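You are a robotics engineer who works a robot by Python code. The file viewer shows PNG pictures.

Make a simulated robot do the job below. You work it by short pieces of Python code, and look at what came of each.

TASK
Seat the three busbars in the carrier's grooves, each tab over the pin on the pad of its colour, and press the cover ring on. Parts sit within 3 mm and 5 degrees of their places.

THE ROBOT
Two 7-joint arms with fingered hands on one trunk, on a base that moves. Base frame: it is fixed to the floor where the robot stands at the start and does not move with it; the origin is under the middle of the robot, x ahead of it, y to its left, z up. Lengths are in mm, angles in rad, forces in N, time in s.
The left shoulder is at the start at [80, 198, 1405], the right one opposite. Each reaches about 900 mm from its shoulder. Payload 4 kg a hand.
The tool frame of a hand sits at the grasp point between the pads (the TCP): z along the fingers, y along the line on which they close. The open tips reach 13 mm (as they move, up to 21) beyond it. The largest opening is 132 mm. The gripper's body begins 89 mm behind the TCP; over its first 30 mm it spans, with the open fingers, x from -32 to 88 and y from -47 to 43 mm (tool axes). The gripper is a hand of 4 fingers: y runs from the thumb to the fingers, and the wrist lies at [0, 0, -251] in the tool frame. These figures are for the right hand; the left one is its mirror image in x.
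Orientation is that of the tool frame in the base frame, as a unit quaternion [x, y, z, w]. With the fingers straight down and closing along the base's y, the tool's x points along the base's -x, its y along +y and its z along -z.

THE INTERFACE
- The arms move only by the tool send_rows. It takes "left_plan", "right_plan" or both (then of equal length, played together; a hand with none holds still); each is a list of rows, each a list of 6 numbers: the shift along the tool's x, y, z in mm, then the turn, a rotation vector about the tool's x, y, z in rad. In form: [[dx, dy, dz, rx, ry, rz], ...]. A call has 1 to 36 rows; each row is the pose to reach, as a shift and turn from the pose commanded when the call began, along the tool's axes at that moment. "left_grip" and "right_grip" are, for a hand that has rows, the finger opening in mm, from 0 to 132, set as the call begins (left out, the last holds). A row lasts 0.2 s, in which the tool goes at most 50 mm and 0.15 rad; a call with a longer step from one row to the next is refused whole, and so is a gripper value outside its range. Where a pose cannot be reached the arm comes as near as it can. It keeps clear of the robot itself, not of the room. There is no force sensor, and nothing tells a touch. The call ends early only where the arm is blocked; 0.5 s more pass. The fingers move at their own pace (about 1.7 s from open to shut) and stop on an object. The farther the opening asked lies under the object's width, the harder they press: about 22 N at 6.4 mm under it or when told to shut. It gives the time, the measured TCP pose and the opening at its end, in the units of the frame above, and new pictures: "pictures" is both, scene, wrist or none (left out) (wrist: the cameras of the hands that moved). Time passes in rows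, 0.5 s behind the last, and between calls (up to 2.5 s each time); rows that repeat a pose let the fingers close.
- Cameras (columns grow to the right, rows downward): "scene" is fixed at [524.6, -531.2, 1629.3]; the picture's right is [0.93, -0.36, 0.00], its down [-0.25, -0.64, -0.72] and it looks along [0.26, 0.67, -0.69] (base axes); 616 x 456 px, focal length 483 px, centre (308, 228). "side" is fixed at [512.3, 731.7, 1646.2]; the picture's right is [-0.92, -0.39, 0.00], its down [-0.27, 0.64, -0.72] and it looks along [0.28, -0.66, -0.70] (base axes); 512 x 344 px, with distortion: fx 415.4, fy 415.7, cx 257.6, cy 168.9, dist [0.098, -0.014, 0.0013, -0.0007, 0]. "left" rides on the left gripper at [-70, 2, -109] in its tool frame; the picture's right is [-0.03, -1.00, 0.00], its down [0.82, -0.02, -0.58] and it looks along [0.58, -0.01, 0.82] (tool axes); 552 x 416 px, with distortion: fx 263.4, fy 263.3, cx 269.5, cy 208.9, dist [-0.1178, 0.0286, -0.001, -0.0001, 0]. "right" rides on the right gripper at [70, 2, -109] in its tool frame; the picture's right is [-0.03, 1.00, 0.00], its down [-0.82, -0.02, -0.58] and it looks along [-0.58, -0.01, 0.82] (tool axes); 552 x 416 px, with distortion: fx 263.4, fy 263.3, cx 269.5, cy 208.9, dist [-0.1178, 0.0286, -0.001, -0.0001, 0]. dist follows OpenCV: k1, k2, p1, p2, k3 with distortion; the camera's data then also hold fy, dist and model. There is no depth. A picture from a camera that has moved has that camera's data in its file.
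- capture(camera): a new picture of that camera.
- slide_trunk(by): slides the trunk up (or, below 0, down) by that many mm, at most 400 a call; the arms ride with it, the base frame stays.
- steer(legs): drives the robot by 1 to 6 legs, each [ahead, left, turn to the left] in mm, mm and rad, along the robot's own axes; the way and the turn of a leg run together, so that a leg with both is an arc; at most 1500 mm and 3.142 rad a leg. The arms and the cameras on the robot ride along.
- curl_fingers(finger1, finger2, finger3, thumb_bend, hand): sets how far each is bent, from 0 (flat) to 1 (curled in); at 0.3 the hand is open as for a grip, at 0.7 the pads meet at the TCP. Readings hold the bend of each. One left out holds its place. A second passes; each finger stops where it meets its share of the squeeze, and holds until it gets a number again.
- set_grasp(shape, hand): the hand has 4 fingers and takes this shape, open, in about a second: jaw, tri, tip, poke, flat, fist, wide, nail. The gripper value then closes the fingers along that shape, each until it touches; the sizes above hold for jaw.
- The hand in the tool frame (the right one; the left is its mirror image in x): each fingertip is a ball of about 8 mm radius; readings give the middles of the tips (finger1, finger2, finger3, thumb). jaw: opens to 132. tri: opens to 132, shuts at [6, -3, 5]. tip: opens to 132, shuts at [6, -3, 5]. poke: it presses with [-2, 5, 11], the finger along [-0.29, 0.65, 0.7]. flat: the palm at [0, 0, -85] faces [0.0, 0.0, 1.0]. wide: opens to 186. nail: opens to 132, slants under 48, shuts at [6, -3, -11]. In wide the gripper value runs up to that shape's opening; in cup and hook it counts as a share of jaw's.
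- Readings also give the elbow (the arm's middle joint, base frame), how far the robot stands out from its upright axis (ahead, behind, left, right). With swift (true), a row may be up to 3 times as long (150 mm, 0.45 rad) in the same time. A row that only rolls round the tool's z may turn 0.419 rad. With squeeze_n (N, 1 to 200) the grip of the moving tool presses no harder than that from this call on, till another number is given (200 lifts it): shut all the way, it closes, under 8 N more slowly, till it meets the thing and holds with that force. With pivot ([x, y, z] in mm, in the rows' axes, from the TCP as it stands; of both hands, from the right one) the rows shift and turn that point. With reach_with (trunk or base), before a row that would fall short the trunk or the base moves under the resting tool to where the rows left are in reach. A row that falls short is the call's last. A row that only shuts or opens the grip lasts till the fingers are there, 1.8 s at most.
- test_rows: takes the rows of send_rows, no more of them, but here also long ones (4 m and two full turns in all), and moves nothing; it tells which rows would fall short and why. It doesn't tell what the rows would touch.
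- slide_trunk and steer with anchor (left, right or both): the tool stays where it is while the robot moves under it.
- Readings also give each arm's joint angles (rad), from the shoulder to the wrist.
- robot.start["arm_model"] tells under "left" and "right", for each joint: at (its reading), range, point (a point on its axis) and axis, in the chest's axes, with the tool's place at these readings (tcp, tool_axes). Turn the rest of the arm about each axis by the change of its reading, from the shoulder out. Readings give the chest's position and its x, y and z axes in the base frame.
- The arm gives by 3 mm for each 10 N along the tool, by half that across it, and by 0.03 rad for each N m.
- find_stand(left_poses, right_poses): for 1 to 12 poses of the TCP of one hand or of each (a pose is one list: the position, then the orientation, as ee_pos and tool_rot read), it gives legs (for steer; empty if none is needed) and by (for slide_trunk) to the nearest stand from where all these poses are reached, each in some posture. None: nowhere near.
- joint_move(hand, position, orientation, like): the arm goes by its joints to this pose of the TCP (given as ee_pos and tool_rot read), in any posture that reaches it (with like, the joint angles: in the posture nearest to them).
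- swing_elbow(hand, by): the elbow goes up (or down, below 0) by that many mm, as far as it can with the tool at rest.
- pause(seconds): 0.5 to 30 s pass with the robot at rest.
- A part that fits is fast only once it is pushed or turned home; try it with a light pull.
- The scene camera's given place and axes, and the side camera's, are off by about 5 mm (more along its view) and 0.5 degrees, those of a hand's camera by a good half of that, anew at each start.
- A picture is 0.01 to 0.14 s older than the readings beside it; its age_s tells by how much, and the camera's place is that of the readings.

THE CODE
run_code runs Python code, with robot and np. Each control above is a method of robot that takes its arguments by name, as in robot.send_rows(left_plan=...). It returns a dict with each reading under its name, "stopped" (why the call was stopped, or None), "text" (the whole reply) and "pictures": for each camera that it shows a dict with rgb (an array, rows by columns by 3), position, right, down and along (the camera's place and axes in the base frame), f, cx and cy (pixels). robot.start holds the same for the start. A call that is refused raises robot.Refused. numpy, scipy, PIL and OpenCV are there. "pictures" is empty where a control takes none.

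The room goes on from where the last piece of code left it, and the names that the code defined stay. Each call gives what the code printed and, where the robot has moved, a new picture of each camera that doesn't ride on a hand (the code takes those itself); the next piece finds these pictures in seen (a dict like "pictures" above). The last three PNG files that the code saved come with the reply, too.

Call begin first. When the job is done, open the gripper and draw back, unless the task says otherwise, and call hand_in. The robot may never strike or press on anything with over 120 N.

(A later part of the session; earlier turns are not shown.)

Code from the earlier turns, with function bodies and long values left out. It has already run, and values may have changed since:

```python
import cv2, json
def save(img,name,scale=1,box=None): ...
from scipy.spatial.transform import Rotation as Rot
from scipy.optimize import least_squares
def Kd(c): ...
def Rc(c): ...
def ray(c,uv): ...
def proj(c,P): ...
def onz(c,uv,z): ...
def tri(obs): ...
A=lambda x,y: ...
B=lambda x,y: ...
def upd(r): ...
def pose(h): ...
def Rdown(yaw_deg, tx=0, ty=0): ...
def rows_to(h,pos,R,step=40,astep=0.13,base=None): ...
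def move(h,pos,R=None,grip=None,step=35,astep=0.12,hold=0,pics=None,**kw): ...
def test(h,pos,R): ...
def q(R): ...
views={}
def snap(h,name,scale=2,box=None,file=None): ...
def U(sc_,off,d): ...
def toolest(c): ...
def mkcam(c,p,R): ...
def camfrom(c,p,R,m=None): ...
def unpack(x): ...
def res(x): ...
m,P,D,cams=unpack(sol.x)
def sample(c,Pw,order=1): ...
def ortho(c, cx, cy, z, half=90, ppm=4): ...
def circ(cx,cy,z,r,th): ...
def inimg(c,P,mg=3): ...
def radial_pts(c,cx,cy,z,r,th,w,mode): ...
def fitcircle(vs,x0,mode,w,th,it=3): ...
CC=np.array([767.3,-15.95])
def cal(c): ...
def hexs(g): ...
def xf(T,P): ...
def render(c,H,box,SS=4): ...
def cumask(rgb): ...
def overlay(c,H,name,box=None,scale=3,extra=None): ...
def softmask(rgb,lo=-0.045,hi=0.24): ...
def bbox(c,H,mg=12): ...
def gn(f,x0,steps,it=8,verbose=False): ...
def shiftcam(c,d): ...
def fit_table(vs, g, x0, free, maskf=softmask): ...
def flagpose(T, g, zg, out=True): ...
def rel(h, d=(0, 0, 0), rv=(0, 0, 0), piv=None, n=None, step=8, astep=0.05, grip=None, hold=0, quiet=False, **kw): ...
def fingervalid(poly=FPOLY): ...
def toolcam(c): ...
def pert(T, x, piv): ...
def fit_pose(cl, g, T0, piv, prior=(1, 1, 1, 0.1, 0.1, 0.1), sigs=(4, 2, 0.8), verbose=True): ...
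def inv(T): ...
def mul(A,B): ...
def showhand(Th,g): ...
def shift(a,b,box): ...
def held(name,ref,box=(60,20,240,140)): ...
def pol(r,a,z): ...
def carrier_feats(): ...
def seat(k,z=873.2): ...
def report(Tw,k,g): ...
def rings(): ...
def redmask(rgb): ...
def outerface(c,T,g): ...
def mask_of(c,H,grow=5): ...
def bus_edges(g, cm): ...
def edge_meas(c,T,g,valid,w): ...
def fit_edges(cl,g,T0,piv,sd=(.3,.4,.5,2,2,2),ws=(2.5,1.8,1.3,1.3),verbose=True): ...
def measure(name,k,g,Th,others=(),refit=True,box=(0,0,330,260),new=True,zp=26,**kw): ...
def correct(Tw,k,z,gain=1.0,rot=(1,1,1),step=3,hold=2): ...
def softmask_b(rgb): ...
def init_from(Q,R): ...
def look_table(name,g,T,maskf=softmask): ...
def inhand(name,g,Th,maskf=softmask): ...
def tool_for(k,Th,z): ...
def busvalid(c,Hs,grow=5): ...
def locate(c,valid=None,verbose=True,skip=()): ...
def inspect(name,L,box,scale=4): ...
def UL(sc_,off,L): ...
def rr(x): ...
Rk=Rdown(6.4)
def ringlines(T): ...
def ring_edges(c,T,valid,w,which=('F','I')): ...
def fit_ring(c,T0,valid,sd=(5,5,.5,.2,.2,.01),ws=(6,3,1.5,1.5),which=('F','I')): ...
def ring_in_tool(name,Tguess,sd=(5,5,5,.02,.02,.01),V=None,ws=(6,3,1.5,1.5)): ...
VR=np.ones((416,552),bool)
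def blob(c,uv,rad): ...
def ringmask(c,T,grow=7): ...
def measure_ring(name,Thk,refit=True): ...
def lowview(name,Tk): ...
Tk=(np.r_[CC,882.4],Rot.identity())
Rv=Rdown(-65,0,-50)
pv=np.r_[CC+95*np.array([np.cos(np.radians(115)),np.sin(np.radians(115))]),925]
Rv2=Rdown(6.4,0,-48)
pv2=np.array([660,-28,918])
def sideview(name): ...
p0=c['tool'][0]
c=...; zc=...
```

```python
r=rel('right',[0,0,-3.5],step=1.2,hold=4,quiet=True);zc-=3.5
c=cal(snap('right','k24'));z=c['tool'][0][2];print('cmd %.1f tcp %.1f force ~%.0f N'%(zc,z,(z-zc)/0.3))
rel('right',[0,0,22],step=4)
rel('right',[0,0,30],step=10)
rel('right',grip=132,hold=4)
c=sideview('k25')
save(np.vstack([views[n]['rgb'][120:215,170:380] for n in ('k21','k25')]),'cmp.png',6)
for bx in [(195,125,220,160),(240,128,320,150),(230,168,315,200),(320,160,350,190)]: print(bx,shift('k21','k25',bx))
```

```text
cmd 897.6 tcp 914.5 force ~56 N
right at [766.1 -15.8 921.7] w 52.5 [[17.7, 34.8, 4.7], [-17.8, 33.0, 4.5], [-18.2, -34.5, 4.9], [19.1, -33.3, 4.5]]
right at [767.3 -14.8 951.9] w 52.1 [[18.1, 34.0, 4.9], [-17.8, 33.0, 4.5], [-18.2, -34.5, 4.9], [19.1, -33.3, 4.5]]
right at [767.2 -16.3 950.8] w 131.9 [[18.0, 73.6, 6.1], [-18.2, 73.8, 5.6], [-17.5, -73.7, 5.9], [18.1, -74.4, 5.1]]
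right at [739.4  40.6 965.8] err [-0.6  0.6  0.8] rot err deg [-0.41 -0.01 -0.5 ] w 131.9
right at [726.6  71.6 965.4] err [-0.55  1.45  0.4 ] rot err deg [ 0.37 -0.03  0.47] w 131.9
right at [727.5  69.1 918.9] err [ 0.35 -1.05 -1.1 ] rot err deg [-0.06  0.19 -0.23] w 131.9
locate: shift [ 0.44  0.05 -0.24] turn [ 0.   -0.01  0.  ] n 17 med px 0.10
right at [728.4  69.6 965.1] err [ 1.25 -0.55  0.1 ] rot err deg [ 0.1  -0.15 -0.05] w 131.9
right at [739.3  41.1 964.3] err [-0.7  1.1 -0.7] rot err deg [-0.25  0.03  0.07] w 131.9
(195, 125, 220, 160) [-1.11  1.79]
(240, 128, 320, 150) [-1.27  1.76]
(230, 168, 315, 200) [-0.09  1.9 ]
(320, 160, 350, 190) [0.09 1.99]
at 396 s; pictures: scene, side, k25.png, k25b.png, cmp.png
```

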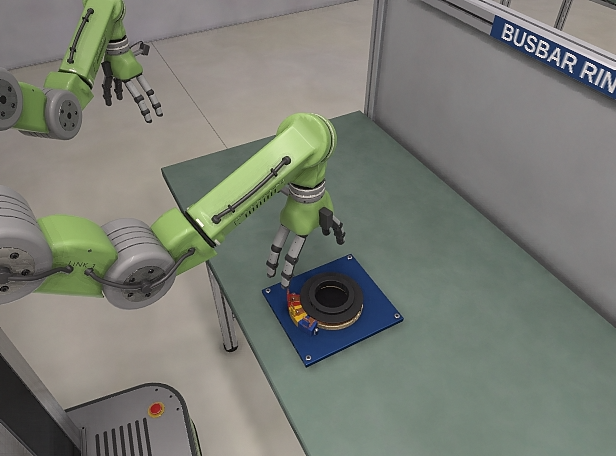

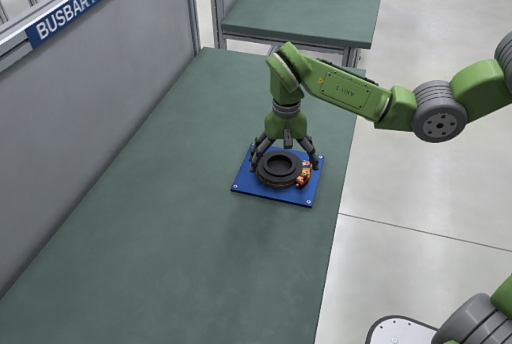

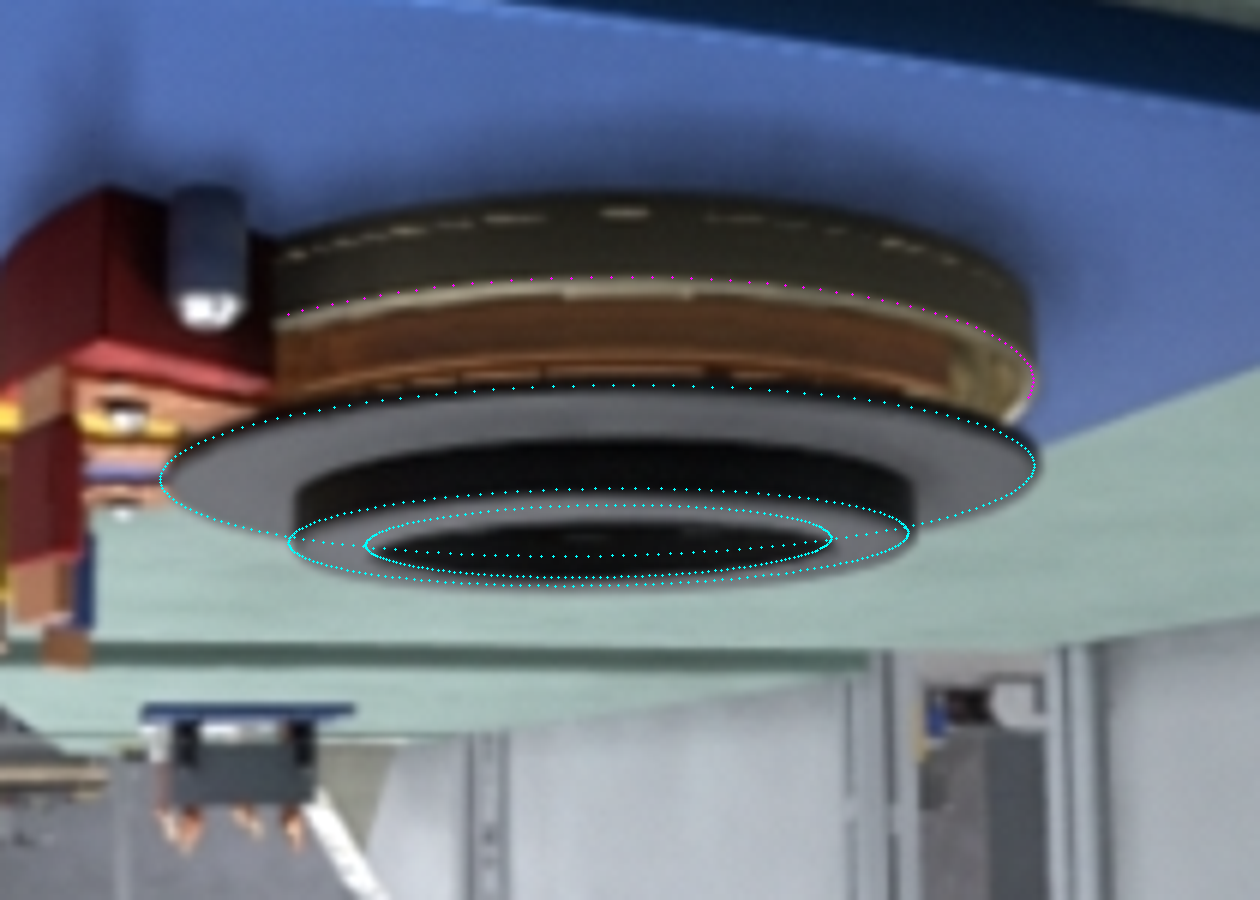

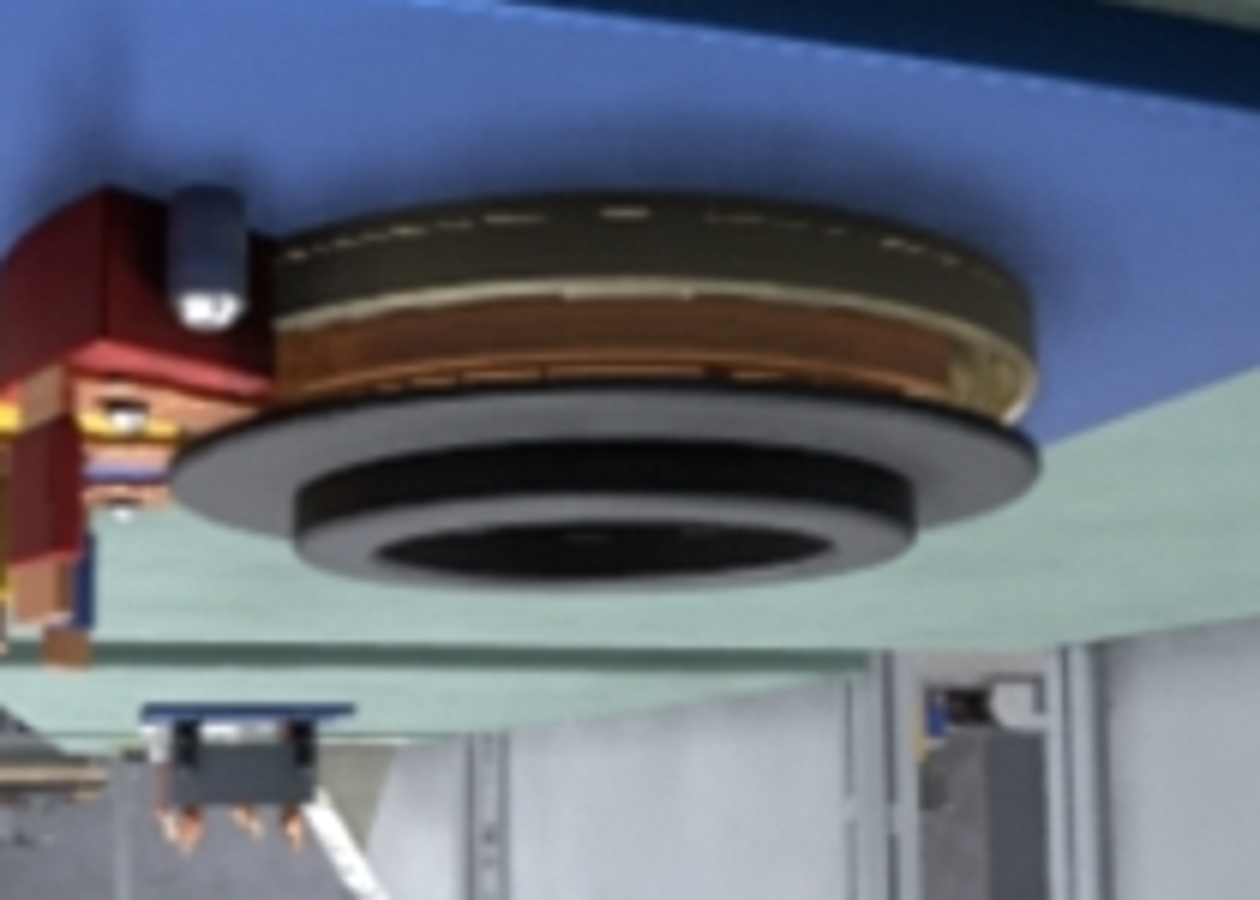

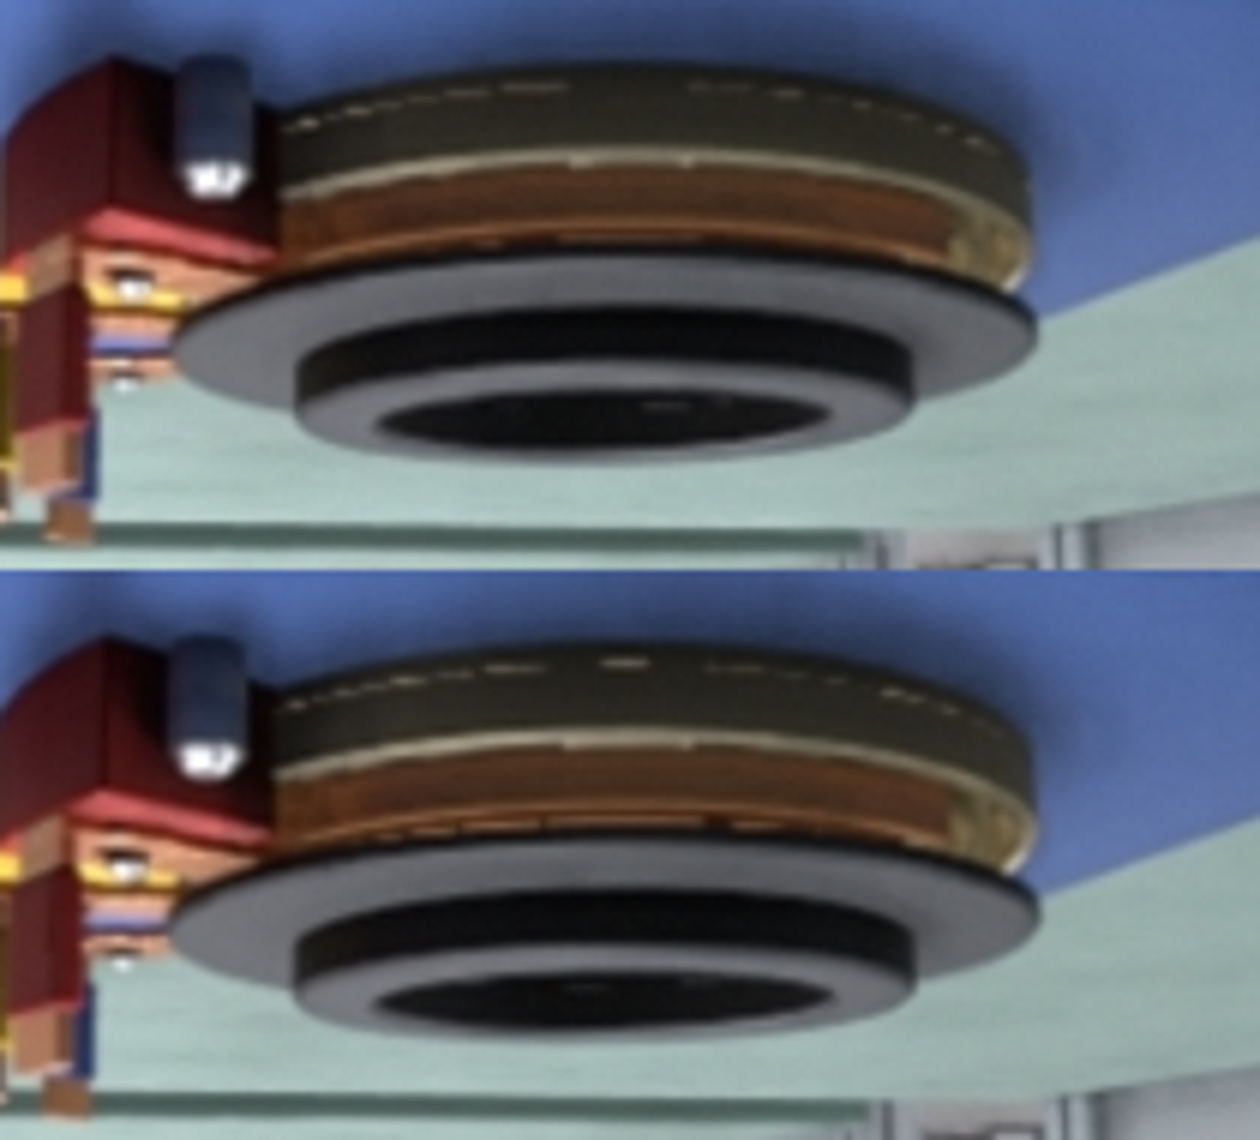

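```python
move('right',[CC[0],CC[1],950],Rk)
move('right',[CC[0],CC[1],910],Rk,step=10,hold=1)
c=cal(snap('right','k26'));p0=c['tool'][0]
rel('right',[CC[0]-p0[0],CC[1]-p0[1],895.3-p0[2]],step=3,hold=1,quiet=True)
Thk=(np.array([0,0,12.9]),Rk.inv())
VRk=VR.copy()
Thk=ring_in_tool('k27',Thk,sd=(3,3,3,.05,.05,.01),ws=(4,2,1.5))
rel('right',grip=0,hold=7,squeeze_n=10)
Thk=ring_in_tool('k28',Thk,sd=(3,3,3,.05,.05,.01),ws=(3,2,1.5))
Thk,Tw=measure_ring('k28',Thk)
rel('right',[0,0,3.5],step=1,hold=3)
Thk2=ring_in_tool('k29',Thk,sd=(3,3,3,.05,.05,.01),ws=(3,2,1.5))
Thk2,Tw2=measure_ring('k29',Thk2)
print('tcp',cams['k28']['tool'][0],cams['k29']['tool'][0])
save(np.stack([views[n]['rgb'][0:320,60:490].mean(-1) for n in ('k28','k29','k29')],-1).astype(np.uint8),'cmp.png',3)
rel('right',[0,0,-3.5],step=1,hold=2)
```

```text
right at [766.8 -16.9 949.9] err [-0.5  -0.95 -0.1 ] rot err deg [0.1  0.24 0.02] w 131.9
right at [769.2 -15.3 910.9] err [1.9  0.65 0.9 ] rot err deg [-0.12  0.11 -0.09] w 131.9
ring fit [ 2.12  1.16  1.05  0.    0.01 -0.  ] n 75 med px 0.11
  ring in tool [-2.24  0.92 11.85] tcp [765.65 -16.77 895.47]
right at [765.2 -16.3 895.2] w 112.3 [[18.1, 62.0, 5.7], [-18.2, 63.8, 3.7], [-18.1, -64.4, 6.4], [19.0, -62.7, 6.3]]
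ring fit [-0.48 -0.75  0.05  0.02  0.01 -0.  ] n 74 med px 0.18
  ring in tool [-1.67  0.23 11.8 ] tcp [765.55 -16.16 895.43]
ring fit [-0.06 -0.03  0.02  0.11 -0.    0.  ] n 59 med px 0.12
  in tool [-1.62  0.22 11.78]
locate: shift [-0.23  0.16 -0.61] turn [-0.01  0.01  0.01] n 66 med px 0.34
  point residuals [[1.7, 0.2], [0.4, 0.9], [-0.9, 0.4], [-0.9, -1.3], [-0.1, -2.4]]
  ring off centre [-0.38  0.27] spigot bottom z 883.1 tilt deg [-0.26 -0.07]
right at [765.  -17.1 898.4] w 112.5 [[18.1, 62.0, 5.7], [-18.2, 63.8, 3.7], [-18.1, -64.4, 6.4], [19.0, -62.7, 6.3]]
ring fit [-0.16 -0.01  0.45  0.01 -0.02  0.  ] n 74 med px 0.20
  ring in tool [-1.46  0.23 11.33] tcp [765.55 -16.79 897.78]
ring fit [ 0.02 -0.   -0.19  0.1  -0.21  0.  ] n 60 med px 0.20
  in tool [-1.51  0.23 11.52]
locate: shift [-0.26  0.51 -0.61] turn [-0.04  0.    0.01] n 65 med px 0.25
  point residuals [[2.1, 1.0], [0.6, 1.4], [-1.0, 0.6], [-0.5, -1.7], [-0.9, -2.1]]
  ring off centre [-0.55  0.04] spigot bottom z 885.7 tilt deg [ 0.1 -0.2]
tcp [765.32 -16.   894.83] [765.28 -16.28 897.17]
right at [765.8 -16.5 895. ] w 112.3 [[18.1, 62.0, 5.7], [-17.5, 63.7, 6.1], [-18.1, -64.4, 6.4], [19.0, -62.7, 6.3]]
at 407 s; pictures: scene, side, k28.png, k29.png, cmp.png
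```

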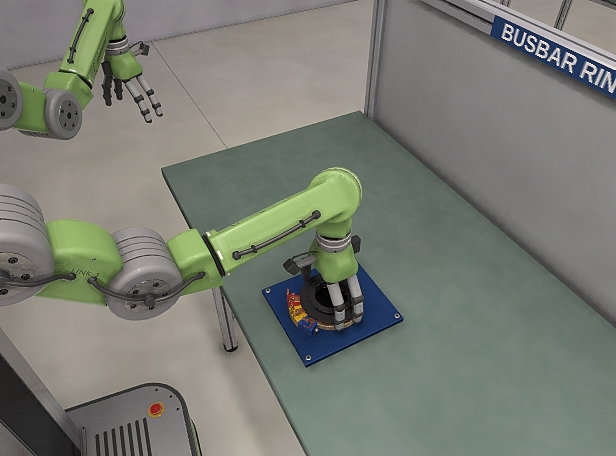

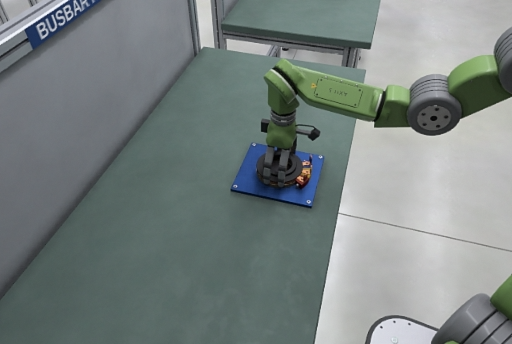

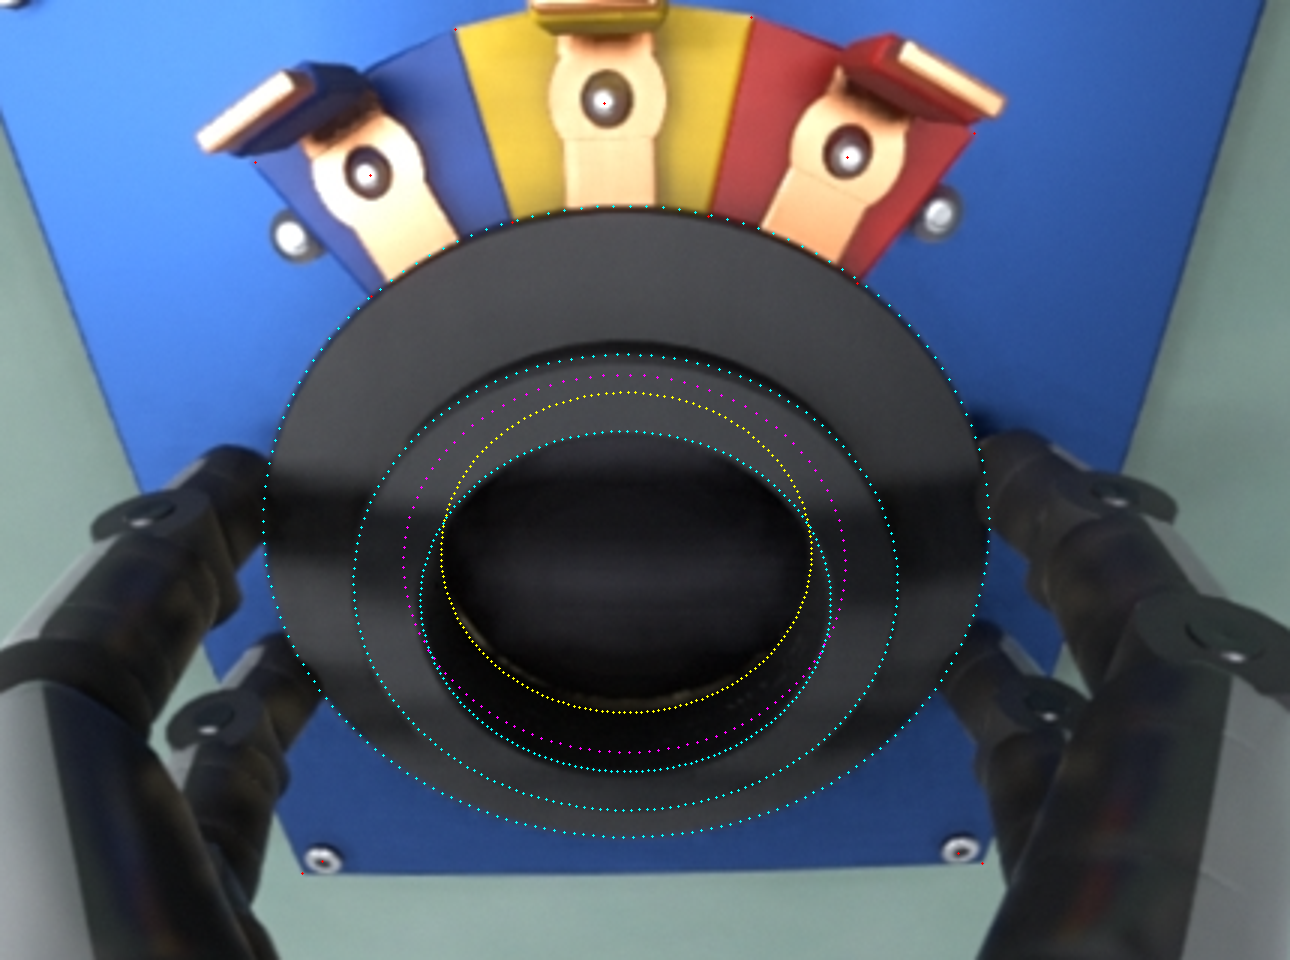

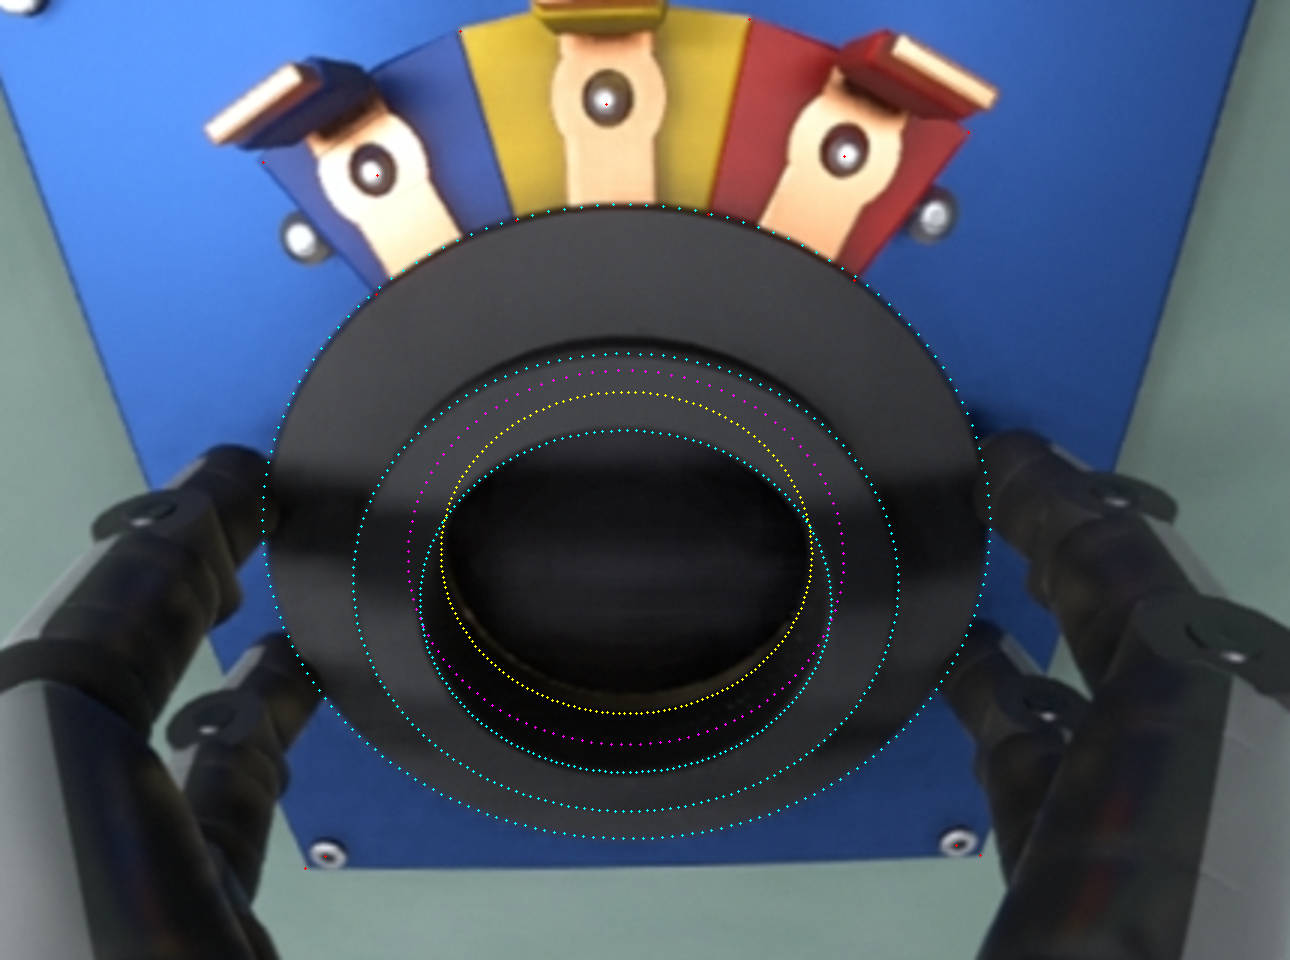

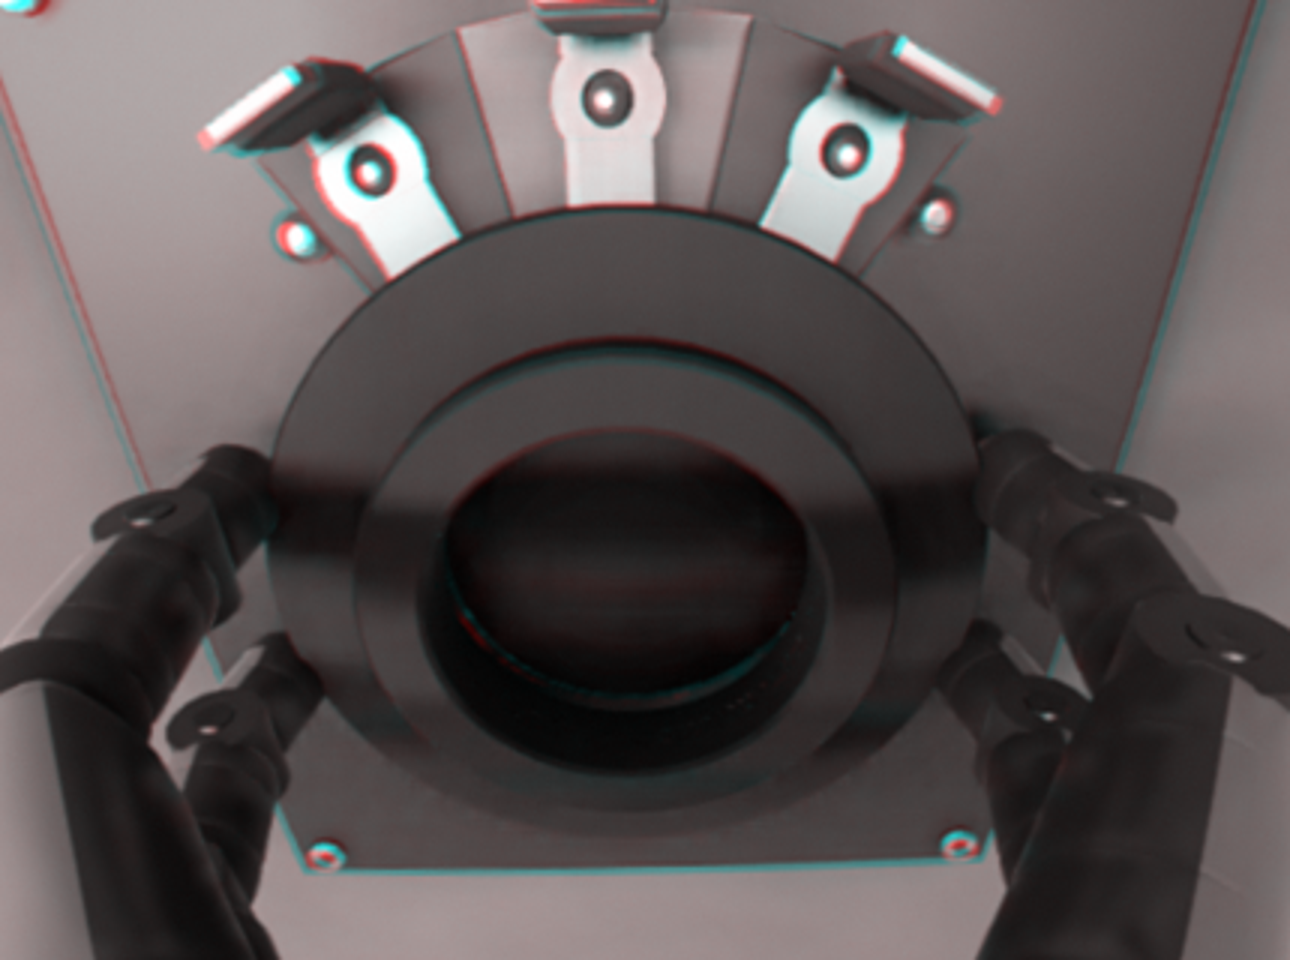

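```python
def lshift(a,b,uv,hw=9):
    u,v=np.round(uv).astype(int);u0,v0=max(u-hw,0),max(v-hw,0)
    A_=views[a]['rgb'][v0:v+hw+1,u0:u+hw+1].astype(np.float32).mean(-1);B_=views[b]['rgb'].astype(np.float32).mean(-1)
    W=np.array([[1,0,u0],[0,1,v0]],np.float32)
    cv2.findTransformECC(A_,B_,W,cv2.MOTION_TRANSLATION,(3,200,1e-7),None,1);return W[:,2]-[u0,v0]
c=cams['k28']
def P3(x,y): return np.array([(x+.5)/3-.5+60,(y+.5)/3-.5])
fixed={'dowelB':(P3(293,237),885),'dowelR':(P3(937,214),885),'S3':(P3(323,860),871),'S2':(P3(960,850),871),'K3':(P3(302,874),868.5),'K2':(P3(982,865),868.5)}
carr={'holeB':(P3(368,174),889),'holeY':(P3(606,99),889),'holeR':(P3(848,151),889),'BYo':(P3(457,30),886.6),'YRo':(P3(752,17),886.6),'flagB':(P3(207,141),914),'flagR':(P3(994,104),914),'flagB2':(P3(295,80),914),'flagR2':(P3(908,52),914)}
def coll(D_):
    Pw=np.array([onz(c,uv,z)[0] for uv,z in D_.values()]);u0=np.array([uv for uv,z in D_.values()])
    return Pw,u0+np.array([lshift('k28','k29',uv,8 if 'flag' not in k else 6) for k,(uv,z) in D_.items()])
Pf,uf=coll(fixed);Pc,uc=coll(carr)
p0,R0=c['tool']
camx=lambda x: camfrom(c,p0+x[:3],Rot.from_rotvec(np.radians(x[3:]))*R0)
so=least_squares(lambda x:np.r_[(proj(camx(x),Pf)-uf).ravel()/.15,x[3:]/.3],np.zeros(6));print('camera moved',so.x,'res',(proj(camx(so.x),Pf)-uf).round(2).tolist())
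c2=camx(so.x);print('carrier features if unmoved, residual px',dict(zip(carr,(uc-proj(c2,Pc)).round(2).tolist())))
C0=np.r_[CC,885]
s2=least_squares(lambda x:np.r_[(proj(c2,C0+x[:3]+Rot.from_rotvec(np.radians(x[3:])).apply(Pc-C0))-uc).ravel()/.2,x/5],np.zeros(6));print('carrier moved (centre shift, turn deg)',s2.x,'rms',np.sqrt(np.mean(s2.fun[:-6]**2))*.2)
for n in ('k28','k29'):
    T=fit_ring(toolcam(views[n]),Thk,VR,sd=(3,3,3,3,3,.01),ws=(3,2,1.5));print(n,T[0],np.degrees((Rk*T[1]).as_rotvec()))
```

```text
camera moved [-0.55  0.27  2.79 -0.72 -0.74  0.23] res [[-0.62, -1.16], [0.25, 0.39], [-0.2, -3.16], [-0.94, 0.2], [2.68, 4.1], [-0.89, 0.24]]
carrier features if unmoved, residual px {'holeB': [-0.36, -1.1], 'holeY': [-0.08, -1.65], 'holeR': [-0.12, -1.8], 'BYo': [-0.08, -1.03], 'YRo': [-0.4, -1.45], 'flagB': [-0.28, -4.59], 'flagR': [0.73, -5.78], 'flagB2': [-0.14, -4.76], 'flagR2': [0.79, -5.52]}
carrier moved (centre shift, turn deg) [-0.46  0.15  2.14 -0.4  -2.01  0.2 ] rms 0.09920784552707992
ring fit [ 0.04 -0.03  0.08  0.06  0.13 -0.  ] n 74 med px 0.18
k28 [-1.64  0.2  11.7 ] [0.18 0.14 0.  ]
ring fit [-0.13 -0.06 -0.35  0.26 -0.92 -0.  ] n 75 med px 0.10
k29 [-1.62  0.2  12.12] [ 0.39 -0.91 -0.  ]
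at 407 s; pictures: none, as the robot has not moved
```

```python
rel('right',grip=132,hold=4,squeeze_n=200)
rel('right',[0,0,45],step=6)
move('right',[CC[0],CC[1],945],Rk,grip=52,hold=6)
move('right',[CC[0],CC[1],921],Rk,step=8,hold=1)
c=cal(snap('right','k30'));p0=c['tool'][0];print(p0)
rel('right',[CC[0]-p0[0],CC[1]-p0[1],917-p0[2]],step=2,hold=1,quiet=True)
r=rel('right',[0,0,-16],step=1.5,hold=4,quiet=True)
c=cal(snap('right','k30'));z=c['tool'][0][2];print('tcp %.1f force ~%.0f N'%(z,(z-901)/0.3))
rel('right',[0,0,20],step=4)
rel('right',[0,0,30],step=10)
rel('right',grip=132,hold=4)
c=sideview('k31')
save(np.vstack([views[n]['rgb'][120:215,170:380] for n in ('k25','k31')]),'cmp.png',6)
for bx in [(195,125,220,160),(240,128,320,150),(230,168,315,200),(320,160,350,190),(170,150,200,200)]: print(bx,shift('k25','k31',bx))
```

```text
right at [765.4 -16.7 895.2] w 131.5 [[17.5, 74.0, 4.9], [-18.7, 74.4, 5.1], [-17.6, -73.9, 4.8], [18.9, -74.1, 5.0]]
right at [764.8 -15.6 940.2] w 131.5 [[17.5, 74.0, 4.9], [-18.7, 74.4, 5.1], [-17.6, -73.9, 4.8], [18.9, -74.1, 5.0]]
right at [767.6 -17.9 945.3] err [ 0.3  -1.95  0.3 ] rot err deg [-0.22 -0.13  0.02] w 50.4
right at [766.  -14.6 920. ] err [-1.3   1.35 -1.  ] rot err deg [0.32 0.36 0.02] w 51.8
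[767.35 -14.68 919.46]
tcp 914.9 force ~46 N
right at [768.5 -15.  923.6] w 52.9 [[18.1, 34.8, 6.4], [-18.1, 33.8, 5.0], [-17.8, -36.3, 5.8], [18.0, -33.1, 5.1]]
right at [769.2 -14.6 952.5] w 52.4 [[18.1, 34.8, 6.4], [-18.1, 33.8, 5.0], [-17.8, -34.4, 5.9], [18.0, -33.1, 5.1]]
right at [769.2 -14.6 952. ] w 131.1 [[17.6, 73.7, 5.1], [-18.4, 73.7, 5.4], [-18.2, -73.9, 5.1], [19.2, -74.4, 4.8]]
right at [738.9  38.2 966.3] err [-1.1 -1.8  1.3] rot err deg [-0.28 -0.23  0.16] w 131.1
right at [727.4  71.  963.6] err [ 0.25  0.85 -1.4 ] rot err deg [-0.01 -0.02 -0.3 ] w 131.1
right at [726.3  70.7 919.5] err [-0.85  0.55 -0.5 ] rot err deg [ 0.21 -0.17  0.26] w 131.1
locate: shift [ 0.5   0.06 -0.32] turn [ 0.   -0.01  0.  ] n 20 med px 0.13
right at [727.5  68.5 965.6] err [ 0.35 -1.65  0.6 ] rot err deg [0.06 0.17 0.08] w 131.1
right at [741.1  40.  964.9] err [ 1.1  0.  -0.1] rot err deg [-0.1   0.06  0.16] w 131.1
(195, 125, 220, 160) [ 1.56 -0.39]
(240, 128, 320, 150) [ 0.83 -0.67]
(230, 168, 315, 200) [ 0.46 -0.75]
(320, 160, 350, 190) [-0.56 -1.11]
(170, 150, 200, 200) [ 1.05 -0.21]
at 433 s; pictures: scene, side, k31.png, k31b.png, cmp.png
```

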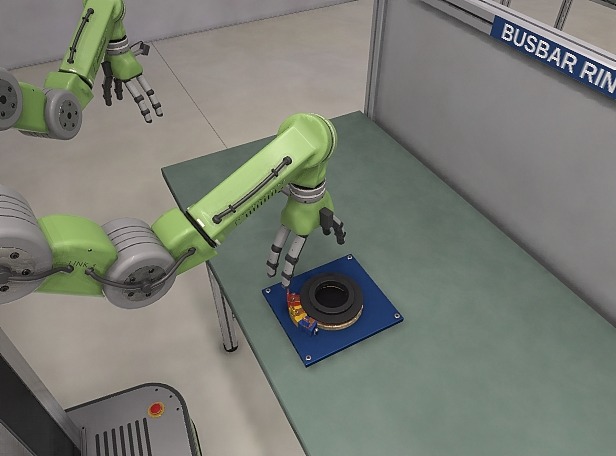

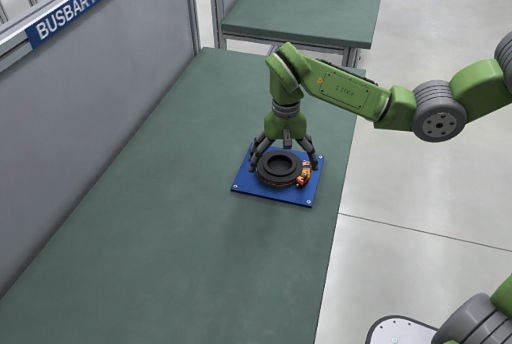

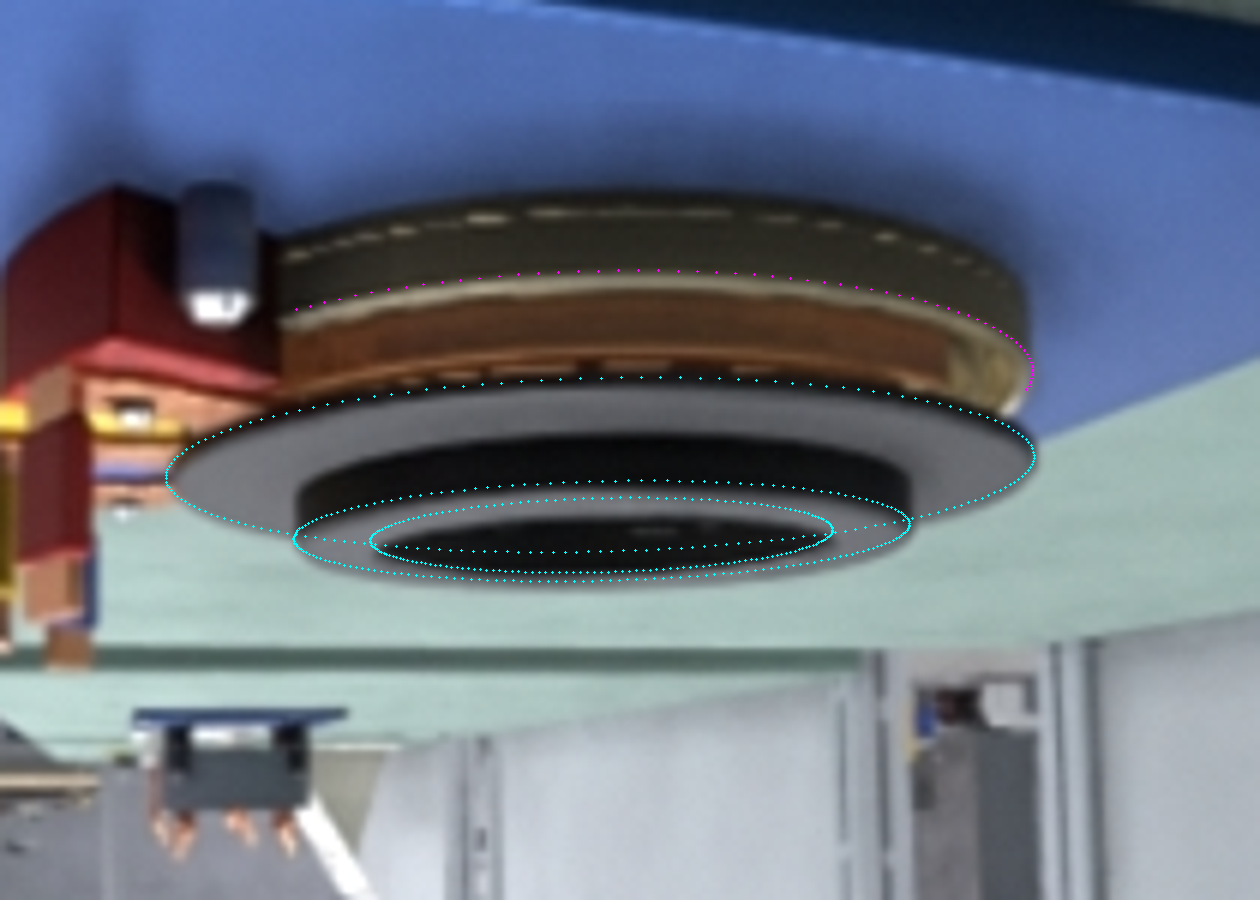

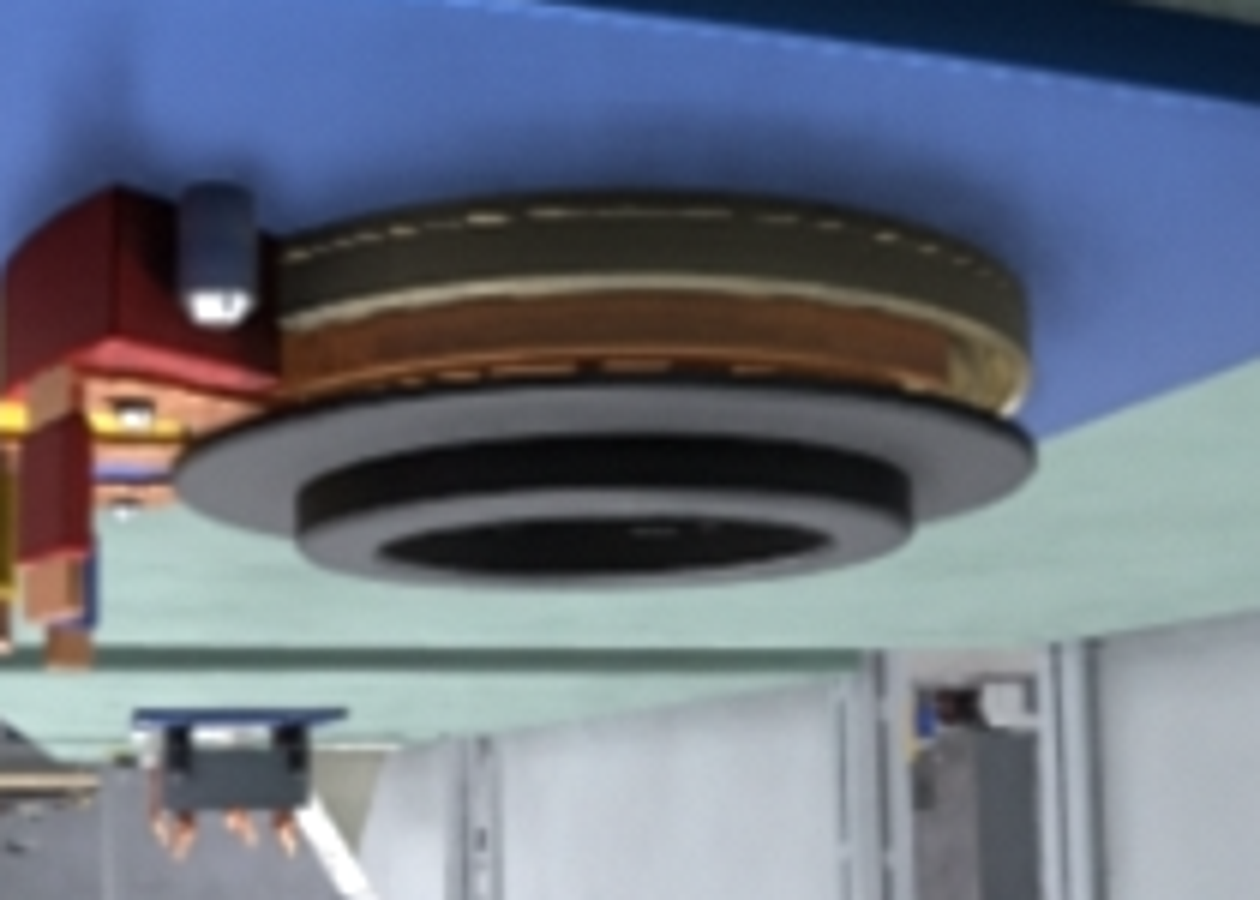

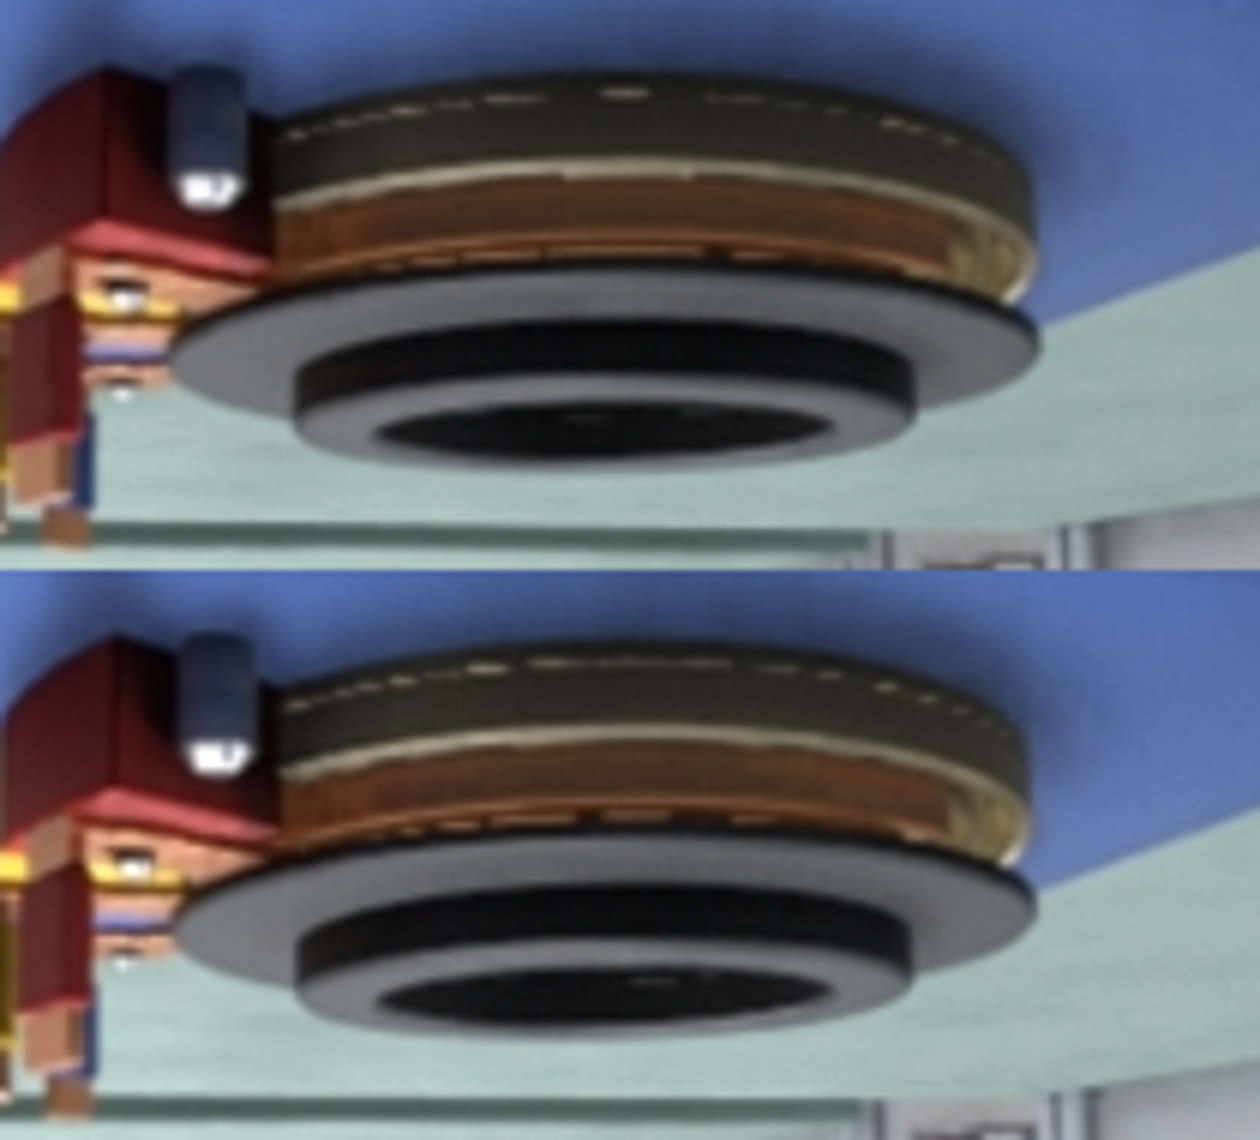

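```python
print(pose('right'))
r=move('right',[767,-16,970],Rk)
print(pose('right'))
snap('right','final',2)
```

```text
(array([741.1,  40. , 964.9]), Rotation.from_matrix(array([[-0.43,  0.91, -0.  ],
                            [ 0.91,  0.43, -0.  ],
                            [-0.  , -0.  , -1.  ]])))
right at [766.3 -14.5 970.3] err [-0.7  1.5  0.3] rot err deg [-0.11 -0.01 -0.33] w 131.1
(array([766.3, -14.5, 970.3]), Rotation.from_matrix(array([[-0.99, -0.11,  0.  ],
                            [-0.11,  0.99, -0.  ],
                            [ 0.  , -0.  , -1.  ]])))
at 435 s; pictures: scene, side, final.png
```

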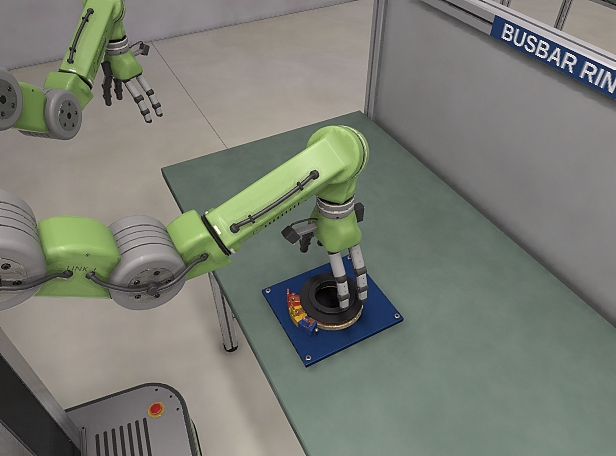

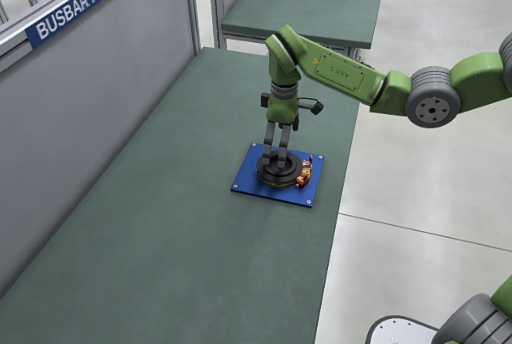

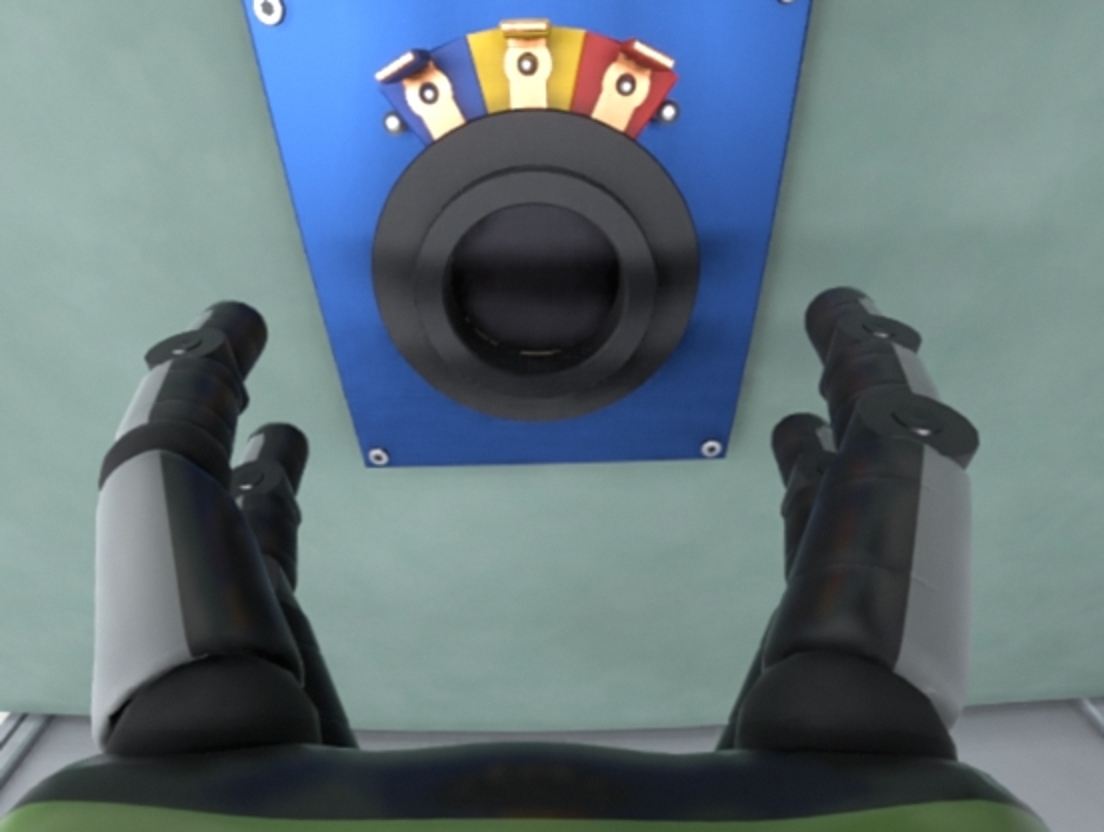

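```python
move('right',[767,-16,1010],Rk)
r=move('right',[640,-200,1030],Rdown(0))
from PIL import Image
p=robot.capture(camera='scene')['pictures']['scene']['rgb']
Image.fromarray(p[240:380,250:420]).resize((1020,840),Image.BICUBIC).save('fin_scene.png')
p=robot.capture(camera='side')['pictures']['side']['rgb']
Image.fromarray(p[125:220,220:335]).resize((920,760),Image.BICUBIC).save('fin_side.png')
```

```text
right at [ 765.5  -15.8 1008.9] err [-1.5  0.2 -1.1] rot err deg [-0.1  -0.24  0.25] w 131.1
right at [ 640.1 -200.7 1031.6] err [ 0.1 -0.7  1.6] rot err deg [ 0.34  0.34 -0.23] w 131.1
at 438 s; pictures: scene, side, fin_scene.png, fin_side.png
```

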